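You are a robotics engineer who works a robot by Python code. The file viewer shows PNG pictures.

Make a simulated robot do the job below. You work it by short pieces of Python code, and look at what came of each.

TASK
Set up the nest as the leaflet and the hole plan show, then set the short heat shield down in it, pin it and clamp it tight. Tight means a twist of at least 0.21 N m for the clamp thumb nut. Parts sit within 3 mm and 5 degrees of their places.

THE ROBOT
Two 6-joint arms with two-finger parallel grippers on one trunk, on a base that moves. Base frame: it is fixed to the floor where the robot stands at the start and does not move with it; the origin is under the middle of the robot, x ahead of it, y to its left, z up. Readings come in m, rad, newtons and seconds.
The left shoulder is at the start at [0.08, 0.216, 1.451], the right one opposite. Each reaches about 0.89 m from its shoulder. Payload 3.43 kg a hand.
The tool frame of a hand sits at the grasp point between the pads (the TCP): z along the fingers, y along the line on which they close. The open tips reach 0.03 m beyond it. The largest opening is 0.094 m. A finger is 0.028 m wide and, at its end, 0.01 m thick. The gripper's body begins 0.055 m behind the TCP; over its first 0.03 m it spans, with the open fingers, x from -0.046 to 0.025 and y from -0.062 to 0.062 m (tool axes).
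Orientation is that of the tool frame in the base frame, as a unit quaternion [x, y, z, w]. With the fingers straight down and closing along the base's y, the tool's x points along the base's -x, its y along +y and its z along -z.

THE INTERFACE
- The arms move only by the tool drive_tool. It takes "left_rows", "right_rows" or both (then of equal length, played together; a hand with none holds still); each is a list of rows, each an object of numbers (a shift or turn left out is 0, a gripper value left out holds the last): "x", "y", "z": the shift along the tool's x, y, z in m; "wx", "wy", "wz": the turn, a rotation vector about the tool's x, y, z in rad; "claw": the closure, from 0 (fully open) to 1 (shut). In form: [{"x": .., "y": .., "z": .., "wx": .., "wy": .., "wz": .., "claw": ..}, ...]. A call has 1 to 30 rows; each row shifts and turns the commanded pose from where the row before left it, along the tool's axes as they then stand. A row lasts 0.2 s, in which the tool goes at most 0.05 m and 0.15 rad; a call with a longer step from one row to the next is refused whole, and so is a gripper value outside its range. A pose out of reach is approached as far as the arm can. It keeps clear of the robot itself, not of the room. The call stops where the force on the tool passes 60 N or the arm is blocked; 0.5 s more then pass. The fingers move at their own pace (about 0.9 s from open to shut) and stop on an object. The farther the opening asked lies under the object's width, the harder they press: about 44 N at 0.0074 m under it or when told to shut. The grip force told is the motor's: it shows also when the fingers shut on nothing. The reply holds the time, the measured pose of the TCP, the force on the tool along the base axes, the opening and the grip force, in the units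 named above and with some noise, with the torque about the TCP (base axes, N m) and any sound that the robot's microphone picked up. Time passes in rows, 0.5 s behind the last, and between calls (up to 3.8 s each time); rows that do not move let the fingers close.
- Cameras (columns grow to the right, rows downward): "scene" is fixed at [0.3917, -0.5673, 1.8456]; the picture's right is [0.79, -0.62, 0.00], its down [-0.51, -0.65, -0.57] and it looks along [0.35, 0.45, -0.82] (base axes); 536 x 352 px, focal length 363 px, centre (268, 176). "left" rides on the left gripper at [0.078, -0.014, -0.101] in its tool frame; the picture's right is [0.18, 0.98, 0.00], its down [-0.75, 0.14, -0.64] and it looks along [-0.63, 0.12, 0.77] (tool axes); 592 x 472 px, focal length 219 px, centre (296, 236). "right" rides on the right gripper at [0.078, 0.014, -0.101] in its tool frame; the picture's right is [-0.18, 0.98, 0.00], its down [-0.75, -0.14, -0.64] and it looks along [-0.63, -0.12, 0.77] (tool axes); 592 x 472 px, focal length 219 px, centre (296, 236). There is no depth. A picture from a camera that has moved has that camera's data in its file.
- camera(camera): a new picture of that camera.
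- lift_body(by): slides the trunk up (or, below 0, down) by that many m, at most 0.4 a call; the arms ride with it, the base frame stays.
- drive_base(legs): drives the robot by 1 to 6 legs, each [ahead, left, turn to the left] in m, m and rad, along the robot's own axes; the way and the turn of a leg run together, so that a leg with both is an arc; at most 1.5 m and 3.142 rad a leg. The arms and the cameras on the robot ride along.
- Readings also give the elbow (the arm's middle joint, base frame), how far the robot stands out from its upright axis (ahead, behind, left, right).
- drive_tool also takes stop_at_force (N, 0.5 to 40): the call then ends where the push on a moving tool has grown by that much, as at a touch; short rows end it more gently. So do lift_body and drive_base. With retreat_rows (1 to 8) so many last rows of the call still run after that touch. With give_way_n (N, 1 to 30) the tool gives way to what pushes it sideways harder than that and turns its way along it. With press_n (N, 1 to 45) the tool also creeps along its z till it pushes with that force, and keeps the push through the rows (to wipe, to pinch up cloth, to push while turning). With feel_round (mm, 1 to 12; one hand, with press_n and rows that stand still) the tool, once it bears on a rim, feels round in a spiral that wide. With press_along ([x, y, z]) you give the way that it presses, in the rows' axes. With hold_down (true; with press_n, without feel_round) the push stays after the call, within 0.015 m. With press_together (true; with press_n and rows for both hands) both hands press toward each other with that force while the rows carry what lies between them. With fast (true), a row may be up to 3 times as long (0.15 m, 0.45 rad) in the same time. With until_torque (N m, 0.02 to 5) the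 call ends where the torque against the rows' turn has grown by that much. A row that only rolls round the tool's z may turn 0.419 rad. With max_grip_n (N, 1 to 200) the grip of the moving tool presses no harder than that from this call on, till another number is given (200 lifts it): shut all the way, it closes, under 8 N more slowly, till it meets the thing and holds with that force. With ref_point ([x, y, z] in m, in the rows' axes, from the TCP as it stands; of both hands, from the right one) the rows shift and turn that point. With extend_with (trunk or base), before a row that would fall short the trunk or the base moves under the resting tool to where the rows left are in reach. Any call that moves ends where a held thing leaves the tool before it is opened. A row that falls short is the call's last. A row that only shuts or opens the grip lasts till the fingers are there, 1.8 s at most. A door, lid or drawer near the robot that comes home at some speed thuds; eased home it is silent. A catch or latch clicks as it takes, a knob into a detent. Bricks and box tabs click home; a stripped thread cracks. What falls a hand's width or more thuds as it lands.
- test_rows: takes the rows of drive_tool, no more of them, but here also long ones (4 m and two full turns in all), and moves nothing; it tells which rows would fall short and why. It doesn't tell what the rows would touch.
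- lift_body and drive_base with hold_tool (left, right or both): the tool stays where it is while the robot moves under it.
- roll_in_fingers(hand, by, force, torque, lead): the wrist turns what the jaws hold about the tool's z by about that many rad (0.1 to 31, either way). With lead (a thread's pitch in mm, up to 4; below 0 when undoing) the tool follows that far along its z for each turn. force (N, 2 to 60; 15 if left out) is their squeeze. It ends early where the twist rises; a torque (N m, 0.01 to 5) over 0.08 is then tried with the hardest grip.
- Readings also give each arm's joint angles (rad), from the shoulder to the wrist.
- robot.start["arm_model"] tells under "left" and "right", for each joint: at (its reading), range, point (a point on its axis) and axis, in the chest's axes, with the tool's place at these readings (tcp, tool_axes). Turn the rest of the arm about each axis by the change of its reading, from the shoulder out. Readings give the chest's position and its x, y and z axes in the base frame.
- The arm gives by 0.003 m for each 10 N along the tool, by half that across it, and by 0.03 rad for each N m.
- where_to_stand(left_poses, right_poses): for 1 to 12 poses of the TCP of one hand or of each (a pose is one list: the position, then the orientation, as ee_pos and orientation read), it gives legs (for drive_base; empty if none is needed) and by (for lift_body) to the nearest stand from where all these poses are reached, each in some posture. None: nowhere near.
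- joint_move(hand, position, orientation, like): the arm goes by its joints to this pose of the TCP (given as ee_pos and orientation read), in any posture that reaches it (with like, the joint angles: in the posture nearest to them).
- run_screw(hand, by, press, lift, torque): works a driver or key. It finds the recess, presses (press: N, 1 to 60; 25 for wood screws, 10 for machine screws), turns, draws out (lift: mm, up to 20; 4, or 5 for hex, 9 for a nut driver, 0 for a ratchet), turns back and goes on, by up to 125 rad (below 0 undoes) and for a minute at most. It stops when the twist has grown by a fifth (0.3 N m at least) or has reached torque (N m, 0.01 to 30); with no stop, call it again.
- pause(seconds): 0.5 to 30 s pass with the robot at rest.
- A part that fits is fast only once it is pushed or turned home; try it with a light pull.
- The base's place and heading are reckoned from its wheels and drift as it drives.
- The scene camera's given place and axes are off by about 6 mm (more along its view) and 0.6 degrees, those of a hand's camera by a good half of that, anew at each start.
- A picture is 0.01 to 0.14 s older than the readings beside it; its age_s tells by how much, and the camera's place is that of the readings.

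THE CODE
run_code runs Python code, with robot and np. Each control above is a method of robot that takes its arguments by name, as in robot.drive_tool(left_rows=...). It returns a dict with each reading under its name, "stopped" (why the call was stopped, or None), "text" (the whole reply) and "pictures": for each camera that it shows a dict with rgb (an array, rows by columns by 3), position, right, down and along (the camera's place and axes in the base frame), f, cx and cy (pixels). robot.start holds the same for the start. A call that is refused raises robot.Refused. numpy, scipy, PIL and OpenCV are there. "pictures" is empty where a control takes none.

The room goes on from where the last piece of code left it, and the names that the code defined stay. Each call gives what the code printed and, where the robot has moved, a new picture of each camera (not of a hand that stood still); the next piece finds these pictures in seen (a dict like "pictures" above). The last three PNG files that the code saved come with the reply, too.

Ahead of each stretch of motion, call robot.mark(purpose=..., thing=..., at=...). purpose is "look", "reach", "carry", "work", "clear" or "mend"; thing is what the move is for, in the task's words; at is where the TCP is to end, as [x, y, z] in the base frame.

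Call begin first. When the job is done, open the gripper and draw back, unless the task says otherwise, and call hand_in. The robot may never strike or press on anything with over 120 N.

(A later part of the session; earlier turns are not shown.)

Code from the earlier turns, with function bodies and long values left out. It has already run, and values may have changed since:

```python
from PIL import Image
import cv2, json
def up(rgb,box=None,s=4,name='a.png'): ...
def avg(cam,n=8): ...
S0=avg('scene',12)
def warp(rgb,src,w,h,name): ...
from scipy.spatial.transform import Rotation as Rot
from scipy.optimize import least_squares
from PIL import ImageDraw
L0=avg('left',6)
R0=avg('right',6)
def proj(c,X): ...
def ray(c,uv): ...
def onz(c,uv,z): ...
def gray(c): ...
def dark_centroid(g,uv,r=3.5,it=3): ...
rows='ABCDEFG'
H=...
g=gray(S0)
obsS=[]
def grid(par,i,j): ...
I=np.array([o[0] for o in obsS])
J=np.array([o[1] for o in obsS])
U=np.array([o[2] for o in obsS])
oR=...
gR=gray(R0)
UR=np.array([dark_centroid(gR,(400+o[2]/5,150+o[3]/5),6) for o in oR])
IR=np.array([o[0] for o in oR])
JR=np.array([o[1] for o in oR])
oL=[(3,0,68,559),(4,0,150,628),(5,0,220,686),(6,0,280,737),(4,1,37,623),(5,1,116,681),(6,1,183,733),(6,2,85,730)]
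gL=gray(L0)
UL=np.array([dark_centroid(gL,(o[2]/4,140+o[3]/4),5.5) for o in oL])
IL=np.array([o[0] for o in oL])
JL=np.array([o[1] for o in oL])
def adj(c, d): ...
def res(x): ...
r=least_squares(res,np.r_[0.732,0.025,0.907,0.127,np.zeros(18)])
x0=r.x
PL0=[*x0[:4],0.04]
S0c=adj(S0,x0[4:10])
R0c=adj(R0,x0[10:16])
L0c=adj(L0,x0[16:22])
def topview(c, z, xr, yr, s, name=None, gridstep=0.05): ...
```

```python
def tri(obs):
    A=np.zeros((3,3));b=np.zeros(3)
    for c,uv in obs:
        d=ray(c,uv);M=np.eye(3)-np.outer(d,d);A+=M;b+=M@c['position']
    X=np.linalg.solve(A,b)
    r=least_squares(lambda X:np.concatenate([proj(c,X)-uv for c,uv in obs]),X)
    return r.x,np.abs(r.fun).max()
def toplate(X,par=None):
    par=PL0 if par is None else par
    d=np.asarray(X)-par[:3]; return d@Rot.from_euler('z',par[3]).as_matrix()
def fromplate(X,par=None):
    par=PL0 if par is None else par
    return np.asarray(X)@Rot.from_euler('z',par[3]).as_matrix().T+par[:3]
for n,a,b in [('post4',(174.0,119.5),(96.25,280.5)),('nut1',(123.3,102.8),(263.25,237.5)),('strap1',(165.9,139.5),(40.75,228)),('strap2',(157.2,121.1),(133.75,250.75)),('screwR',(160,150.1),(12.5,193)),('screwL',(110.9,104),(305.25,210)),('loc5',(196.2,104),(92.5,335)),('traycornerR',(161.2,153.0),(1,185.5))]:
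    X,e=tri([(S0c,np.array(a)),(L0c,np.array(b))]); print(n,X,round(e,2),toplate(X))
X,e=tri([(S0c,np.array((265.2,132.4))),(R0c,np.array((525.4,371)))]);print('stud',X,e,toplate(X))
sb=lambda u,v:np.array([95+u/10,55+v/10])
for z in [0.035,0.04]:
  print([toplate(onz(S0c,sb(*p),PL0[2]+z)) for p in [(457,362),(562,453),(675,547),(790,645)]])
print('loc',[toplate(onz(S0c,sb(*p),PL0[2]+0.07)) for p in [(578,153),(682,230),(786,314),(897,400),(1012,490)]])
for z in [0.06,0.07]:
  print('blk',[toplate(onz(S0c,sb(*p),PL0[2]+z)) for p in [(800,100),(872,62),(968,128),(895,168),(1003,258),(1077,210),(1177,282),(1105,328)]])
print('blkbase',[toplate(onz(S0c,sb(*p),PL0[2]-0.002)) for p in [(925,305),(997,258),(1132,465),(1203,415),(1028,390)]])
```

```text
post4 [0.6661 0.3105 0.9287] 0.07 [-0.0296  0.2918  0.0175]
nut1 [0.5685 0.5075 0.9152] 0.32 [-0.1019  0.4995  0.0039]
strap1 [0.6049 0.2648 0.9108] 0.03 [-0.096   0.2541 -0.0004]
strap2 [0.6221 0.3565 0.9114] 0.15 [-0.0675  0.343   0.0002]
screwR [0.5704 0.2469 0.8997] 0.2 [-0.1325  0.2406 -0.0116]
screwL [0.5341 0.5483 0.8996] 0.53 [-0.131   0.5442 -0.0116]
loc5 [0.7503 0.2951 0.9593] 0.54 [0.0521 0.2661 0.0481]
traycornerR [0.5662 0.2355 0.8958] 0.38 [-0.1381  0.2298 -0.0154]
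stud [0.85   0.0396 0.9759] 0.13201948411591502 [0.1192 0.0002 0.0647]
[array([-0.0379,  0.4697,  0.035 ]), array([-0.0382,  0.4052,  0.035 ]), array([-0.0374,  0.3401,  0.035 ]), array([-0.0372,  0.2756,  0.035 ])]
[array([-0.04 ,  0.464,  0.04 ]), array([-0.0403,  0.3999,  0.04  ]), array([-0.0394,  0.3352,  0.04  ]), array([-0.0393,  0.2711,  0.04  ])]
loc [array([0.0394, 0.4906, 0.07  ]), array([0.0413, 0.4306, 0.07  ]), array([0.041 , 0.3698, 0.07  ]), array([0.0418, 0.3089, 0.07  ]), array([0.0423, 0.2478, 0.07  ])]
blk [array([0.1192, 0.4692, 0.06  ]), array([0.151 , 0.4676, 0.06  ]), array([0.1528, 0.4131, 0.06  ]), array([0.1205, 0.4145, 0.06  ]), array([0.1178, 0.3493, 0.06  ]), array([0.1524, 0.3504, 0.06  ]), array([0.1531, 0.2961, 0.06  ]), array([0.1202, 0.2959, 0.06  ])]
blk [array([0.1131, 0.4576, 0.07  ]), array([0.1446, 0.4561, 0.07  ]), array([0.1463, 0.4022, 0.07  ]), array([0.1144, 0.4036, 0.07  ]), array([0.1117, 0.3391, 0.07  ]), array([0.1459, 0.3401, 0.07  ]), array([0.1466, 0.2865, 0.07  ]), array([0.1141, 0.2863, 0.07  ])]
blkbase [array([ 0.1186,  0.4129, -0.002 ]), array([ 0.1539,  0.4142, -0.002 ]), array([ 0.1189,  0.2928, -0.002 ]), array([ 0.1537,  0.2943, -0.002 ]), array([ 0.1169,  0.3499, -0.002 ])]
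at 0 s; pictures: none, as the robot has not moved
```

```python
im=up(S0['rgb'],(0,190,280,352),5,'a.png'); d=ImageDraw.Draw(im)
for z,col in [(0.0,'black'),(0.3,'yellow'),(0.6,'green'),(0.88,'red')]:
    for x in [0,0.1,0.2,0.3]:
        for y in [0]:
            u,v=(proj(S0c,[x,y,z])-[0,190])*5; d.ellipse([u-4,v-4,u+4,v+4],fill=col); d.text((u+5,v),'%.1f,%.2f'%(x,z),fill=col)
im.save('a.png')
ps=[robot.camera(camera='left')['pictures']['left'] for i in range(6)]
for p in ps: print(p['position'],p['right'],p['along'])
print({k:v for k,v in robot.start.items() if k not in('pictures','arm_model','text')})
# leaflet corners
for n,uv in [('leafBR',(90+948/5,662/5)),('leafBL',(90+555/5,385/5)),('foot',(90+1122/5,527/5))]:
    print(n,toplate(onz(S0c,np.array(uv),PL0[2]-0.03)))
for z in [0.15,0.2,0.25,0.3]: print(z,toplate(onz(S0c,np.array((90+1122/5,248/5)),PL0[2]+z)))
```

```text
[0.4076 0.5157 1.0996] [-0.1821  0.9833  0.0017] [ 0.6316  0.1183 -0.7662]
[0.4076 0.5157 1.0996] [-0.1821  0.9833  0.0017] [ 0.6316  0.1183 -0.7662]
[0.4076 0.5157 1.0996] [-0.1821  0.9833  0.0017] [ 0.6316  0.1183 -0.7662]
[0.4076 0.5157 1.0996] [-0.1821  0.9833  0.0017] [ 0.6316  0.1183 -0.7662]
[0.4076 0.5157 1.0996] [-0.1821  0.9833  0.0017] [ 0.6316  0.1183 -0.7662]
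[0.4076 0.5157 1.0996] [-0.1821  0.9833  0.0017] [ 0.6316  0.1183 -0.7662]
{'stopped': None, 'clock': 0.0, 'left_ee_pos': [0.4843, 0.5325, 0.9982], 'left_orientation': [0.0, 1.0, 0.0, -0.001], 'left_contact_force': [-0.1, -0.1, 0.2], 'left_wrist_torque': [0.01, -0.01, -0.01], 'left_grip_width': 0.0942, 'left_grasp_force': 0.0, 'left_joint angles': [0.665, 0.478, 0.0, 1.393, 0.0, -1.871, -0.665], 'left_elbow': [0.2376, 0.3371, 1.146], 'right_ee_pos': [0.4843, -0.2536, 0.9988], 'right_orientation': [0.0, 1.0, 0.001, 0.001], 'right_contact_force': [-0.2, -0.1, 0.1], 'right_wrist_torque': [-0.01, -0.01, 0.03], 'right_grip_width': 0.0939, 'right_grasp_force': 0.0, 'right_joint angles': [0.093, 0.187, 0.0, 1.826, 0.0, -2.011, -0.093], 'right_elbow': [0.1828, -0.2252, 1.1028], 'trunk travel left (down, up)': [-0.783, 0.057], 'robot x, y, heading': [0.0011, -0.0042, 0.004], 'stands out': [0.538, 0.332, 0.595, 0.315], 'chest position': [-0.0004, -0.0004, 1.4522], 'chest axes': [[1.0, 0.0, -0.0002], [0.0, 1.0, -0.0001], [0.0002, 0.0001, 1.0]]}
leafBR [ 0.2125  0.0242 -0.03  ]
leafBL [ 0.2022  0.4425 -0.03  ]
foot [ 0.398  0.024 -0.03 ]
0.15 [0.4483 0.0922 0.15  ]
0.2 [0.3932 0.0517 0.2   ]
0.25 [0.3381 0.0113 0.25  ]
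0.3 [ 0.2831 -0.0292  0.3   ]
at 0 s; pictures: a.png
```

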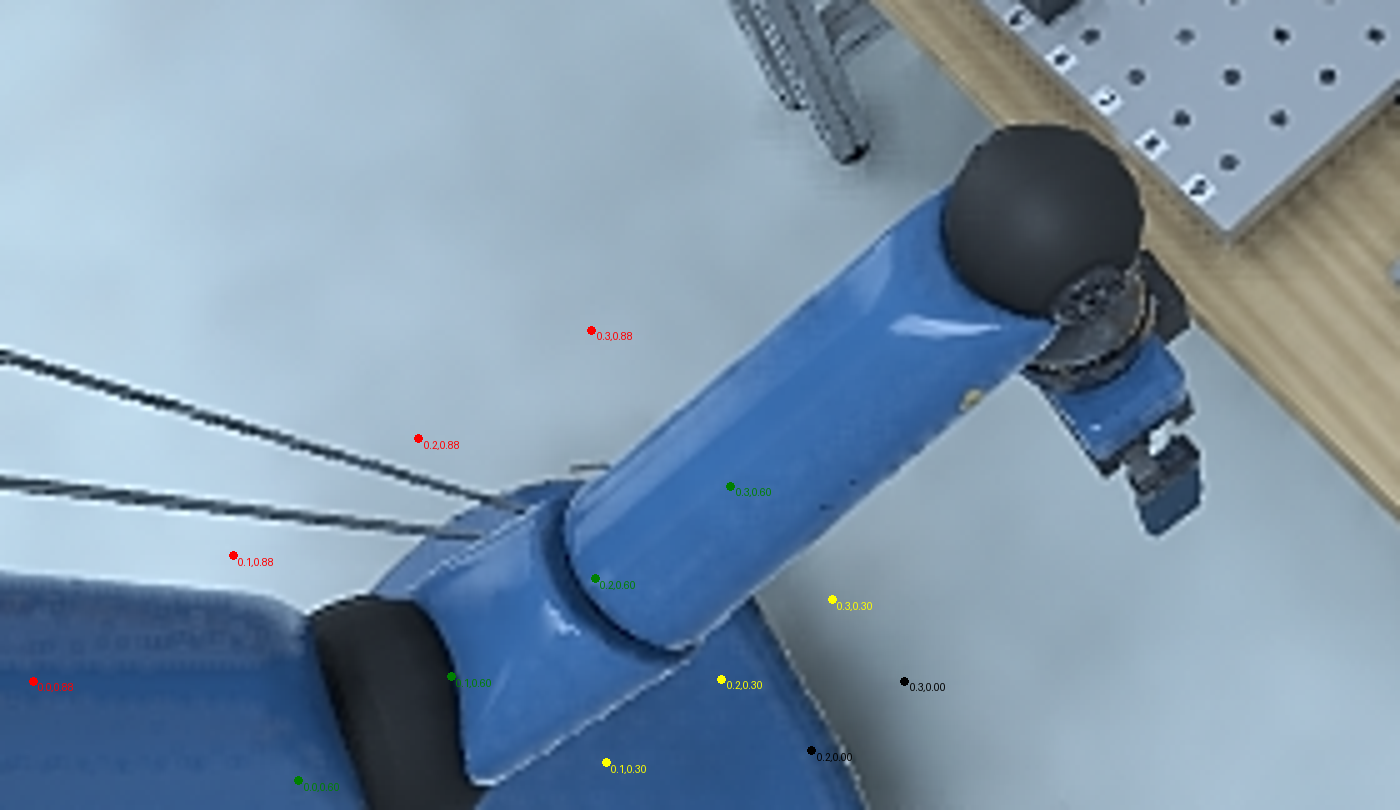

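```python
st=robot.start
def pose(r,h): return np.array(r[h+'_ee_pos']),Rot.from_quat(r[h+'_orientation'])
# nominal mounts from the start data
MOUNT={}
for h in ['left','right']:
    p,Rr=pose(st,h); c=st['pictures'][h]
    A=np.stack([c['right'],c['down'],c['along']],1); u,_,vt=np.linalg.svd(A);A=u@vt
    MOUNT[h]=(Rr.inv().apply(c['position']-p),Rr.inv().as_matrix()@A); print(h,MOUNT[h])
robot.mark(purpose='reach',thing='rest post',at=[0.70,0.53,1.03])
r=robot.lift_body(by=0.035); print(r['text'])
r=robot.drive_base(legs=[[0.285,-0.079,0.125]]); print(r['text'])
last=r
```

```text
left (array([ 0.0769, -0.0168, -0.1012]), array([[ 0.1821, -0.7523, -0.6331],
       [ 0.9833,  0.1385,  0.1183],
       [-0.0013, -0.6441,  0.765 ]]))
right (array([ 0.0758,  0.0144, -0.1006]), array([[-0.1845, -0.7539, -0.6306],
       [ 0.9828, -0.1405, -0.1196],
       [ 0.0016, -0.6418,  0.7668]]))
clock: 1.1
left_ee_pos: [0.485, 0.5325, 1.0342]
left_orientation: [0.0, 1.0, 0.0, -0.001]
left_contact_force: [-0.4, 0.5, -0.2]
left_wrist_torque: [0.03, -0.05, 0.03]
left_grip_width: 0.0942
left_grasp_force: 0.1
left_joint angles: [0.663, 0.478, 0.0, 1.391, 0.0, -1.869, -0.663]
left_elbow: [0.2389, 0.3415, 1.1777]
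right_ee_pos: [0.4845, -0.2537, 1.0344]
right_orientation: [0.0, 1.0, 0.001, 0.001]
right_contact_force: [0.0, 0.2, 0.3]
right_wrist_torque: [0.03, 0.01, 0.01]
right_grip_width: 0.0939
right_grasp_force: 0.0
right_joint angles: [0.093, 0.185, 0.0, 1.827, 0.0, -2.011, -0.093]
right_elbow: [0.1813, -0.2241, 1.1377]
trunk travel left (down, up): [-0.818, 0.022]
robot x, y, heading: [0.0011, -0.0042, 0.004]
stands out: [0.539, 0.332, 0.594, 0.315]
chest position: [-0.0001, -0.0002, 1.4867]
chest axes: [[1.0, 0.0, -0.0005], [0.0, 1.0, -0.0001], [0.0005, 0.0001, 1.0]]
clock: 4.5
left_ee_pos: [0.7011, 0.5318, 1.0346]
left_orientation: [-0.066, 0.998, -0.001, 0.0]
left_contact_force: [-0.2, 0.1, -1.7]
left_wrist_torque: [-0.01, -0.03, 0.01]
left_grip_width: 0.0942
left_grasp_force: 0.1
left_joint angles: [0.665, 0.478, 0.0, 1.393, 0.0, -1.871, -0.665]
left_elbow: [0.482, 0.3039, 1.1795]
right_ee_pos: [0.804, -0.2471, 1.0348]
right_orientation: [-0.066, 0.998, 0.001, 0.001]
right_contact_force: [-0.4, 0.4, -0.5]
right_wrist_torque: [-0.01, 0.01, 0.03]
right_grip_width: 0.0939
right_grasp_force: 0.0
right_joint angles: [0.093, 0.187, 0.0, 1.826, 0.0, -2.011, -0.093]
right_elbow: [0.5026, -0.2581, 1.1371]
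trunk travel left (down, up): [-0.818, 0.022]
robot x, y, heading: [0.2913, -0.056, 0.132]
stands out: [0.537, 0.403, 0.595, 0.351]
chest position: [0.2896, -0.0593, 1.4861]
chest axes: [[0.9913, 0.1316, 0.0006], [-0.1316, 0.9913, -0.0001], [-0.0006, 0.0, 1.0]]
at 4 s; pictures: scene, right, left
```

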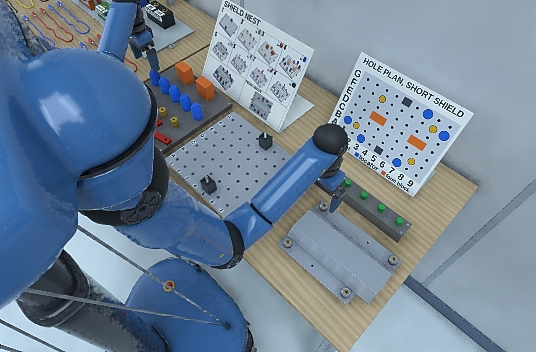

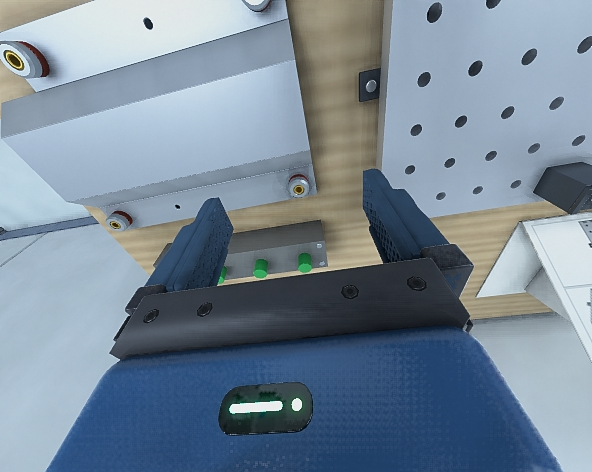

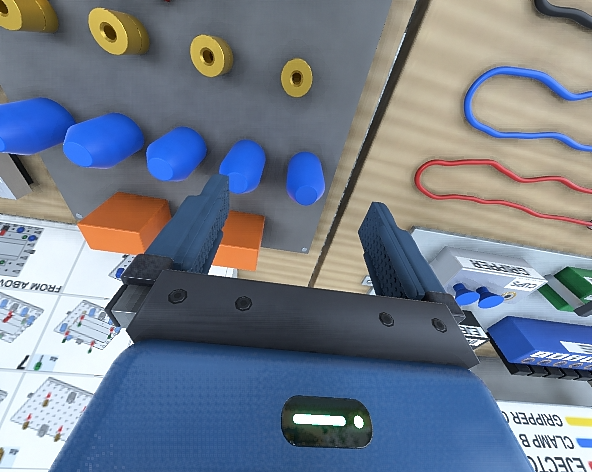

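```python
L1=avg('left',6); R1=avg('right',6); S1=avg('scene',6); r1=last
for h,c in [('left',L1),('right',R1)]:
    p,Rr=pose(last,h); A=np.stack([c['right'],c['down'],c['along']],1)
    print(h,Rr.inv().apply(c['position']-p),Rot.from_matrix(MOUNT[h][1].T@Rr.inv().as_matrix()@A).as_rotvec())
up(L1['rgb'],(0,0,340,290),4.5,'a.png')
up(R1['rgb'],(0,0,340,290),4.5,'b.png')
up(L1['rgb'],(0,200,160,472),5,'c.png')
```

```text
left [ 0.0787 -0.0169 -0.1013] [ 0.0015 -0.0005 -0.0017]
right [ 0.0777  0.0154 -0.0991] [-0.0018 -0.0002 -0.0002]
at 4 s; pictures: a.png, b.png, c.png
```

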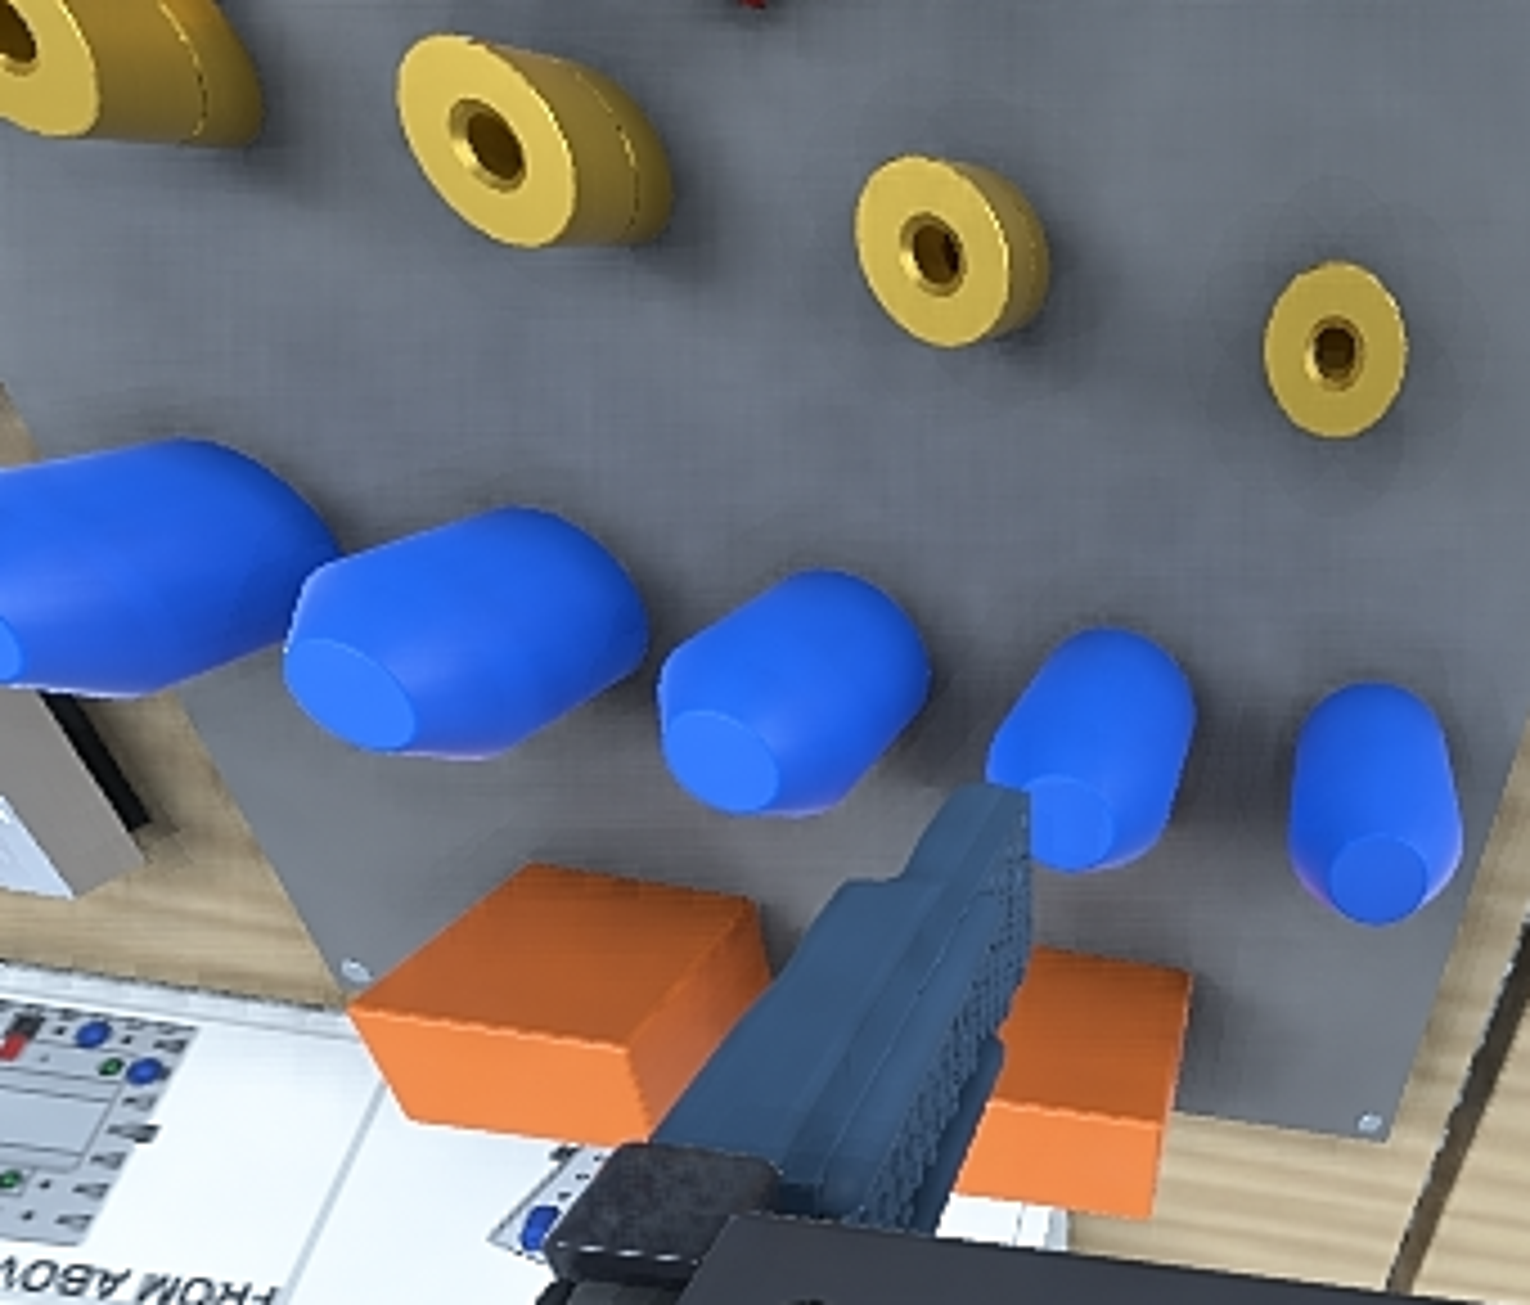

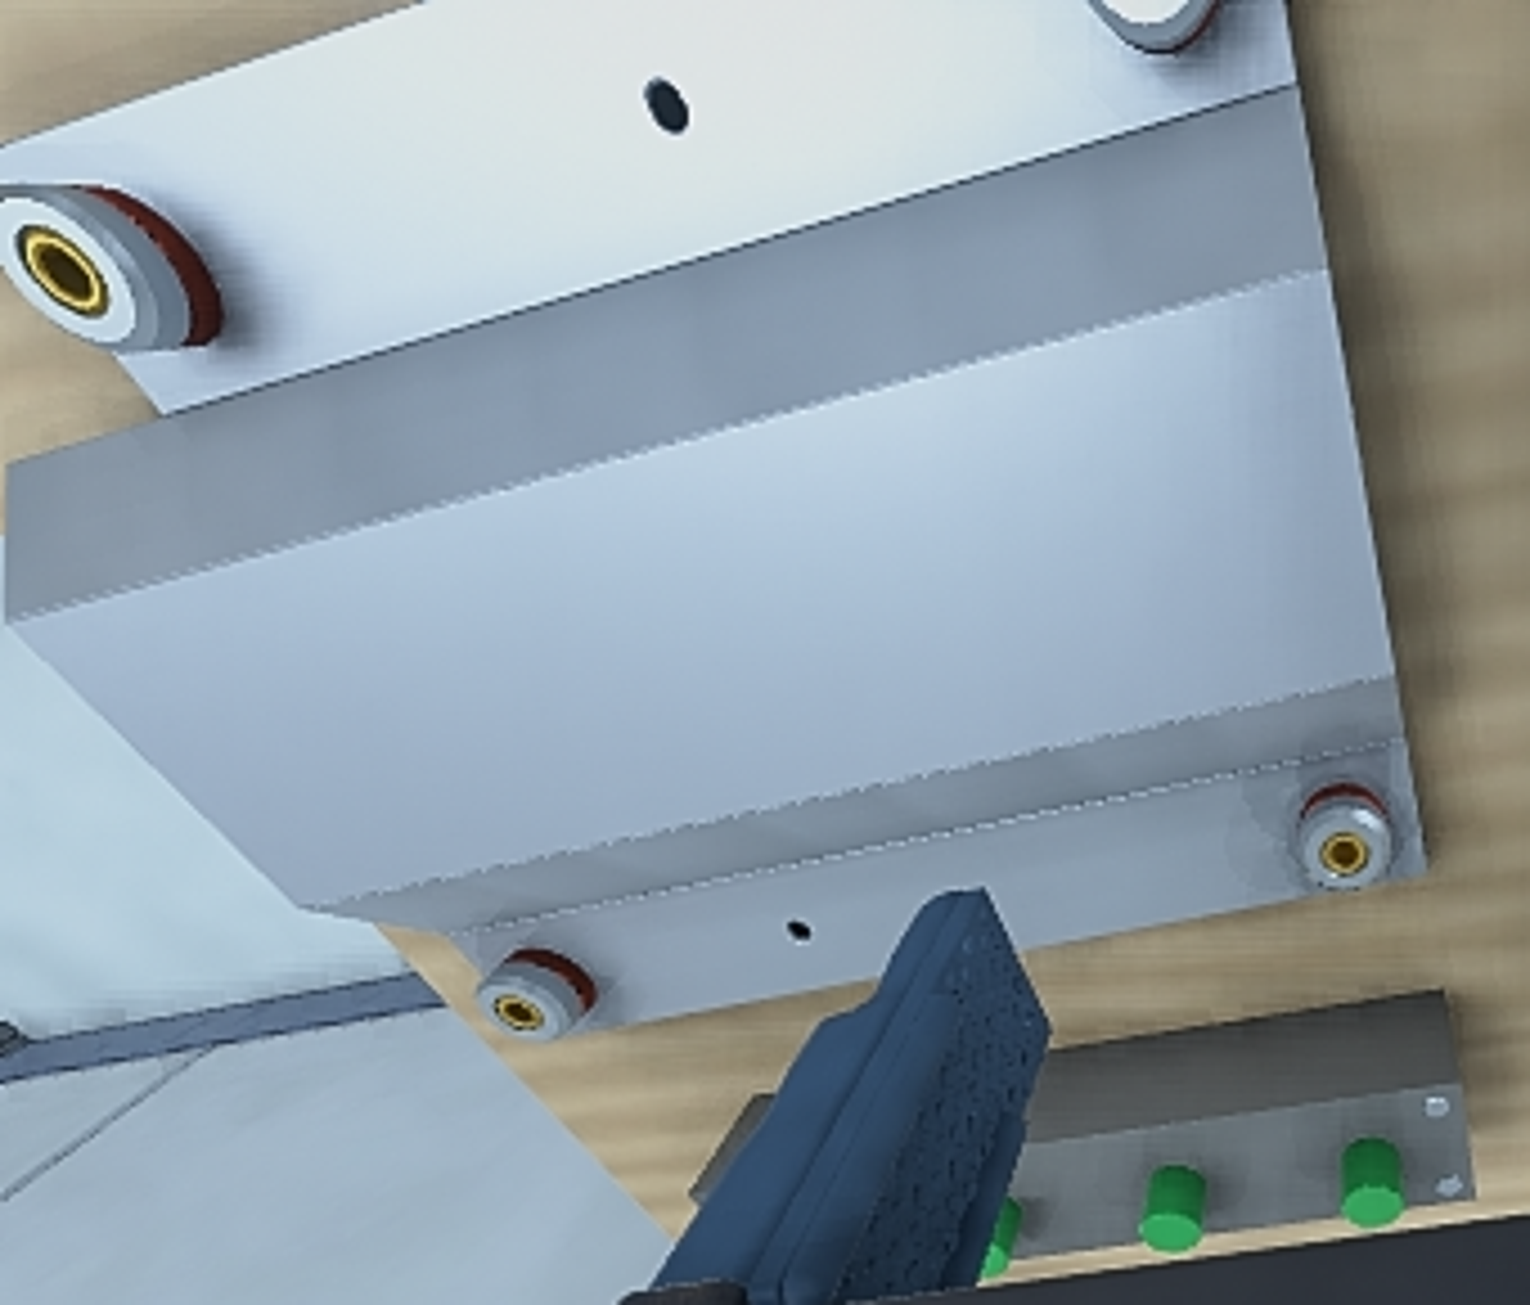

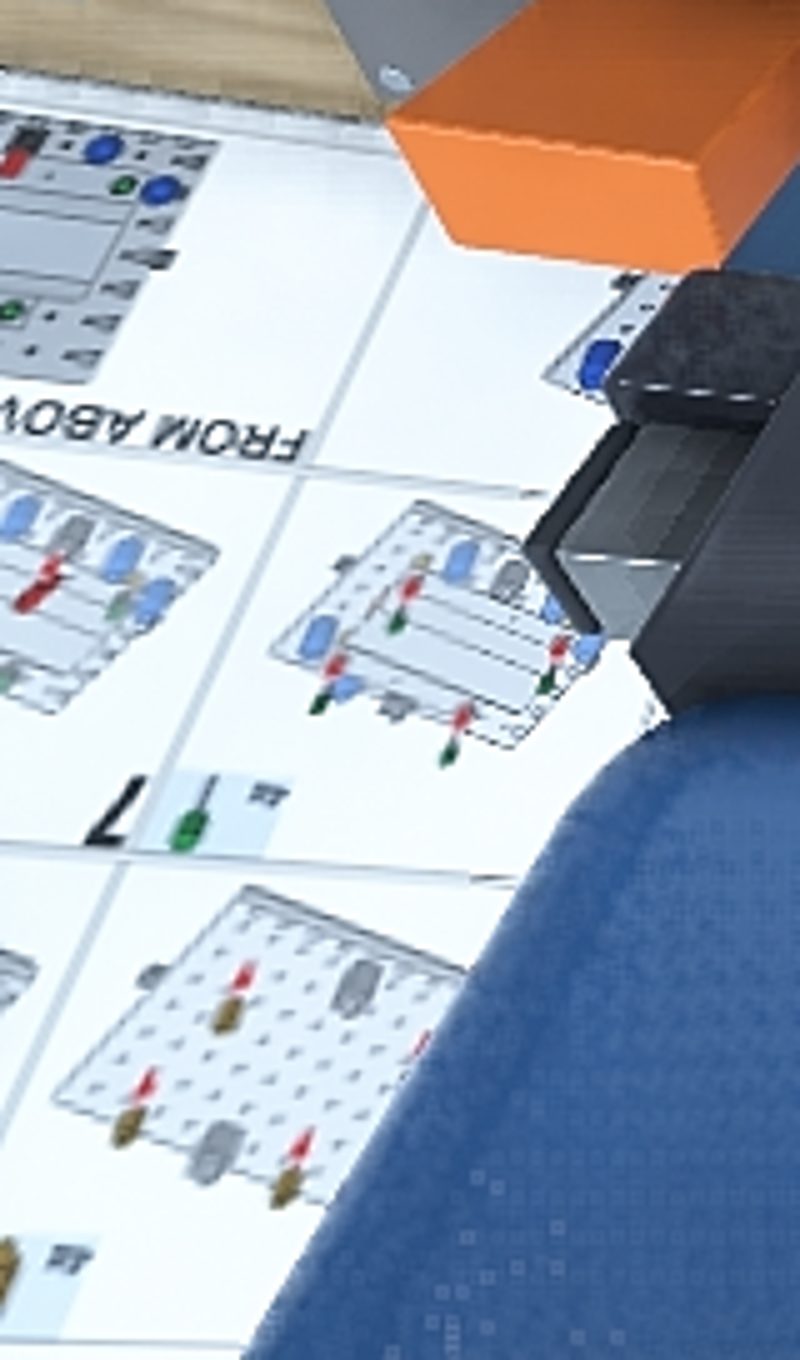

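```python
from scipy.ndimage import map_coordinates, gaussian_filter1d
NOM={}
for h,s in [('left',1),('right',-1)]:
    NOM[h]=(np.array([0.078,-0.014*s,-0.101]),MOUNT[h][1])
VIEWS={}
def mkview(name,h,c,r,epoch=1):
    p,Rr=pose(r,h)
    A=np.stack([c['right'],c['down'],c['along']],1); u,_,vt=np.linalg.svd(A);A=u@vt
    Rc=Rot.from_matrix(A@NOM[h][1].T)
    Rm=Rr*Rot.from_rotvec(0.5*(Rr.inv()*Rc).as_rotvec())
    VIEWS[name]=dict(h=h,p=p,R=Rm,rgb=np.asarray(c['rgb'],np.float32),f=c['f'],cx=c['cx'],cy=c['cy'],epoch=epoch,obs=[],d=np.zeros(6),w=r[h+'_grip_width'])
    return VIEWS[name]
MC={'left':np.zeros(6),'right':np.zeros(6)}
def vcam(v,mc=None,d=None,pl=None):
    # camera expressed in the PLATE frame
    if isinstance(v,str): v=VIEWS[v]
    h=v['h']; mc=MC[h] if mc is None else mc; d=v['d'] if d is None else d
    pl=PLs[v['epoch']] if pl is None else pl
    Rt=(Rot.from_rotvec(d[3:])*v['R']).as_matrix(); p=v['p']+d[:3]
    pos=p+Rt@(NOM[h][0]+mc[:3]); A=Rt@Rot.from_rotvec(mc[3:]).as_matrix()@NOM[h][1]
    Z=Rot.from_euler('z',-pl[3]).as_matrix(); pos=Z@(pos-pl[:3]);A=Z@A
    return dict(position=pos,right=A[:,0],down=A[:,1],along=A[:,2],f=v['f'],cx=v['cx'],cy=v['cy'],rgb=v['rgb'])
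def toplatecam(c,pl):
    Z=Rot.from_euler('z',-pl[3]).as_matrix(); q=dict(c); q['position']=Z@(c['position']-np.array(pl[:3]))
    for k in ['right','down','along']: q[k]=Z@c[k]
    return q
SP=toplatecam(S0c,PL0)
PLs={0:np.array(PL0[:4]),1:np.array(PL0[:4])}
mkview('L0','left',L0,st,0);mkview('R0','right',R0,st,0);mkview('L1','left',L1,r1);mkview('R1','right',R1,r1)
def hole(i,j=None):
    if isinstance(i,str): i,j=rows.index(i[0]),int(i[1])-1
    return np.array([(i-3)*0.04,-(j-4)*0.04,0.])
def sample(c,X,chan=None):
    uv=proj(c,X)-.5; im=c['rgb']
    return np.stack([map_coordinates(im[...,k],[uv[...,1],uv[...,0]],order=1,mode='nearest') for k in range(3)],-1)
def circfit(c,X0,rad,span=0.002,sign=0,it=3,n=48,fn=None,fixr=False,angs=None):
    X=np.array(X0,float); ang=np.linspace(0,2*np.pi,n,endpoint=False) if angs is None else np.asarray(angs)
    D=np.stack([np.cos(ang),np.sin(ang),0*ang],1)
    for k in range(it):
        rs=np.linspace(max(rad-span,0.0002),rad+span,41)
        Pw=X+D[:,None]*rs[None,:,None]; s=sample(c,Pw)
        if fn is not None: s=fn(s)[...,None]
        gr=gaussian_filter1d(s,2.0,axis=1,order=1,mode='nearest')
        m=np.linalg.norm(gr,axis=-1) if sign==0 else sign*gr.mean(-1)
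        mx=m.max(1,keepdims=True); idx=m.argmax(1)
        near=np.abs(np.arange(41)[None]-idx[:,None])<=8
        w=np.clip(m-0.5*mx,0,None)*near+1e-9; re=(w*rs).sum(1)/w.sum(1)
        uv=proj(c,X+D*re[:,None]); ok=(uv[:,0]>1)&(uv[:,0]<c['cx']*2-1)&(uv[:,1]>1)&(uv[:,1]<c['cy']*2-1)&(mx[:,0]>0.15*np.median(mx))
        if ok.sum()<len(ang)*0.5: return None
        E=(X+D*re[:,None])[ok,:2]
        if fixr: f=least_squares(lambda q:np.linalg.norm(E-q[:2],axis=1)-rad,X[:2],loss='soft_l1',f_scale=0.00015,x_scale=0.001)
        else:
            f=least_squares(lambda q:np.linalg.norm(E-q[:2],axis=1)-q[2],[*X[:2],rad],loss='soft_l1',f_scale=0.00015,x_scale=0.001); rad=f.x[2]
        X[:2]=f.x[:2]
    return dict(X=X,r=rad,rms=np.sqrt(np.mean(f.fun**2)),uv=proj(c,X),con=np.median(mx))
def handmask(v,margin=6):
    return None
def findholes(name,search=0.005,verbose=True,skip=()):
    v=VIEWS[name]; c=vcam(v); out=[]
    for i in range(7):
        for j in range(9):
            if (i,j) in [(0,4),(6,4)] or rows[i]+str(j+1) in skip: continue
            X=hole(i,j); dd=X-c['position']
            if dd@c['along']<0.03: continue
            uv=proj(c,X)
            if not(8<uv[0]<584 and 8<uv[1]<464): continue
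            gx=np.arange(-search-0.005,search+0.0051,0.0005); G=np.stack(np.meshgrid(gx,gx,indexing='ij'),-1)
            s=sample(c,X+np.concatenate([G,0*G[...,:1]],-1)).mean(-1)
            from scipy.ndimage import gaussian_filter
            b=gaussian_filter(s,4)-gaussian_filter(s,10); b[np.linalg.norm(G,axis=-1)>search]=1e9
            k=np.unravel_index(b.argmin(),b.shape); X1=X+[*G[k],0]
            f=circfit(c,X1,0.004,0.0025,sign=1)
            if f is None or not(0.0032<f['r']<0.005) or f['rms']>0.00045: continue
            a=np.linspace(0,6.28,16); ring=sample(c,f['X']+0.0075*np.stack([np.cos(a),np.sin(a),0*a],1)).mean(-1); cen=sample(c,f['X'][None]).mean()
            if ring.min()<cen+30: continue
            out.append((('h',i,j),f['uv'],f))
    v['obs']=[o for o in v['obs'] if o[0][0]!='h']+[(o[0],o[1],0.2) for o in out]
    if verbose and out: print(name,len(out),'holes; mean off',np.mean([o[2]['X']-hole(*o[0][1:]) for o in out],0),'r',np.mean([o[2]['r'] for o in out]))
    return out
for n in ['L0','R0','R1']: o=findholes(n,0.008)
cL=vcam('L1')
for n,uv,z,rad in [('post1',(1335,350),0.0175,0.011),('post2',(933,252),0.0175,0.011),('post3',(487,143),0.0175,0.011),('loc1',(1378,880),0.048,0.009),('loc3',(720,762),0.048,0.009),('loc4',(350,695),0.048,0.009)]:
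    X=onz(cL,np.array(uv)/4.5,z); f=circfit(cL,X,rad); print(n,X,f)
```

```text
R0 3 holes; mean off [-0.0067 -0.0012  0.    ] r 0.004884878836119276
post1 [-0.0304  0.4958  0.0175] {'X': array([-0.0299,  0.496 ,  0.0175]), 'r': np.float64(0.012038348079233185), 'rms': np.float64(0.00015040670257433352), 'uv': array([296.7826,  78.7269]), 'con': np.float32(14.415995)}
post2 [-0.0307  0.4292  0.0175] {'X': array([-0.0303,  0.4293,  0.0175]), 'r': np.float64(0.011962360604088782), 'rms': np.float64(0.000159957341015048), 'uv': array([207.4594,  56.8071]), 'con': np.float32(17.184034)}
post3 [-0.0311  0.3626  0.0175] {'X': array([-0.0308,  0.3627,  0.0175]), 'r': np.float64(0.011924605057430338), 'rms': np.float64(0.00014098724027457248), 'uv': array([108.5432,  32.4068]), 'con': np.float32(18.698278)}
loc1 [0.0514 0.5206 0.048 ] {'X': array([0.0518, 0.5207, 0.048 ]), 'r': np.float64(0.010168807243483916), 'rms': np.float64(0.0004103484286562316), 'uv': array([306.2128, 196.035 ]), 'con': np.float32(3.7311041)}
loc3 [0.0505 0.3947 0.048 ] {'X': array([0.0506, 0.3947, 0.048 ]), 'r': np.float64(0.010099443141682783), 'rms': np.float64(0.00039785836711320026), 'uv': array([160.09  , 169.5514]), 'con': np.float32(4.9937463)}
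loc4 [0.0499 0.3323 0.048 ] {'X': array([0.0501, 0.3321, 0.048 ]), 'r': np.float64(0.0101404696560425), 'rms': np.float64(0.0005145547272352523), 'uv': array([ 77.598 , 154.6687]), 'con': np.float32(4.828246)}
at 4 s; pictures: none, as the robot has not moved
```

```python
from scipy.ndimage import gaussian_filter
HR=0.005
def findholes(name,search=0.005,verbose=True,skip=()):
    v=VIEWS[name]; c=vcam(v); out=[]
    for i in range(7):
        for j in range(9):
            if (i,j) in [(0,4),(6,4)] or rows[i]+str(j+1) in skip: continue
            X=hole(i,j); dd=X-c['position']
            if dd@c['along']<0.03: continue
            uv=proj(c,X)
            if not(8<uv[0]<584 and 8<uv[1]<464): continue
            gx=np.arange(-search-0.008,search+0.0081,0.0005); G=np.stack(np.meshgrid(gx,gx,indexing='ij'),-1)
            s=sample(c,X+np.concatenate([G,0*G[...,:1]],-1)).mean(-1)
            b=gaussian_filter(s,5)-gaussian_filter(s,11); b[np.linalg.norm(G,axis=-1)>search]=1e9
            k=np.unravel_index(b.argmin(),b.shape); X1=X+[*G[k],0]
            f=circfit(c,X1,HR,0.003,sign=1)
            if f is None or not(0.0042<f['r']<0.0058) or f['rms']>0.0006: continue
            a=np.linspace(0,6.28,16); ring=sample(c,f['X']+0.008*np.stack([np.cos(a),np.sin(a),0*a],1)).mean(-1); cen=sample(c,f['X'][None]).mean()
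            if ring.min()<cen+30: continue
            out.append((('h',i,j),f['uv'],f))
    v['obs']=[o for o in v['obs'] if o[0][0]!='h']+[(o[0],o[1],0.2) for o in out]
    if verbose and out: print(name,len(out),'holes; mean off',np.mean([o[2]['X']-hole(*o[0][1:]) for o in out],0),'r',np.mean([o[2]['r'] for o in out]))
    return out
PLs[0][2]=0.9075;PLs[1][2]=0.9075
for n in ['L0','R0','R1']: o=findholes(n,0.01)
print([(a[0],a[2]['X']-hole(*a[0][1:])) for a in o][:30])
```

```text
L0 4 holes; mean off [-0.0006  0.0034  0.    ] r 0.004873613526053128
R0 12 holes; mean off [-0.0015  0.0025  0.    ] r 0.004881942985275145
R1 16 holes; mean off [-0.0031 -0.0003  0.    ] r 0.005175992836610836
[(('h', 2, 8), array([-0.0041, -0.0014,  0.    ])), (('h', 3, 6), array([-0.004 , -0.0004,  0.    ])), (('h', 3, 7), array([-0.0037, -0.0007,  0.    ])), (('h', 3, 8), array([-0.0034, -0.0011,  0.    ])), (('h', 4, 5), array([-0.0038, -0.0001,  0.    ])), (('h', 4, 6), array([-0.0034, -0.0002,  0.    ])), (('h', 4, 7), array([-0.0031, -0.0004,  0.    ])), (('h', 4, 8), array([-0.0027, -0.0008,  0.    ])), (('h', 5, 4), array([-0.0038,  0.0003,  0.    ])), (('h', 5, 5), array([-0.0034,  0.0003,  0.    ])), (('h', 5, 6), array([-0.0028,  0.0001,  0.    ])), (('h', 5, 7), array([-0.0025, -0.0001,  0.    ])), (('h', 5, 8), array([-0.0021, -0.0007,  0.    ])), (('h', 6, 5), array([-0.0029,  0.0005,  0.    ])), (('h', 6, 6), array([-0.0024,  0.0005,  0.    ])), (('h', 6, 7), array([-0.0018,  0.0001,  0.    ]))]
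at 4 s; pictures: none, as the robot has not moved
```

```python
def side(ims,name):
    W=sum(i.width for i in ims);Hh=max(i.height for i in ims); o=Image.new('RGB',(W,Hh)); x=0
    for i in ims: o.paste(i,(x,0)); x+=i.width
    o.save(name)
def crop(rgb,box,s,gam=1.0):
    a=np.asarray(rgb,float)[box[1]:box[3],box[0]:box[2]]; a=255*(np.clip(a,0,255)/255)**gam
    return Image.fromarray(a.astype(np.uint8)).resize((int((box[2]-box[0])*s),int((box[3]-box[1])*s)),Image.BICUBIC)
side([crop(L0['rgb'],(175,165,245,285),10,0.6),crop(L0['rgb'],(350,190,420,310),10,0.6)],'a.png')
side([crop(R0['rgb'],(175,185,245,305),10,0.6),crop(R0['rgb'],(350,160,420,280),10,0.6)],'b.png')
for h in ['left','right']:
    c=dict(position=NOM[h][0],right=NOM[h][1][:,0],down=NOM[h][1][:,1],along=NOM[h][1][:,2],f=218.8,cx=296,cy=236)
    print(h,[proj(c,[x,y,0.03]) for y in(-0.047,0.047) for x in (0.014,0.008,-0.008,-0.014)])
```

```text
left [array([225.1962, 170.7672]), array([225.4087, 179.5527]), array([225.9228, 200.8161]), array([226.0982, 208.0713]), array([367.2112, 194.9211]), array([363.8529, 202.4582]), array([355.6682, 220.8276]), array([352.857 , 227.1369])]
right [array([225.1783, 195.7262]), array([228.537, 203.245]), array([236.7262, 221.578 ]), array([239.5402, 227.8775]), array([367.052 , 171.3075]), array([366.8626, 180.0841]), array([366.4041, 201.3345]), array([366.2476, 208.588 ])]
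at 4 s; pictures: a.png, b.png
```

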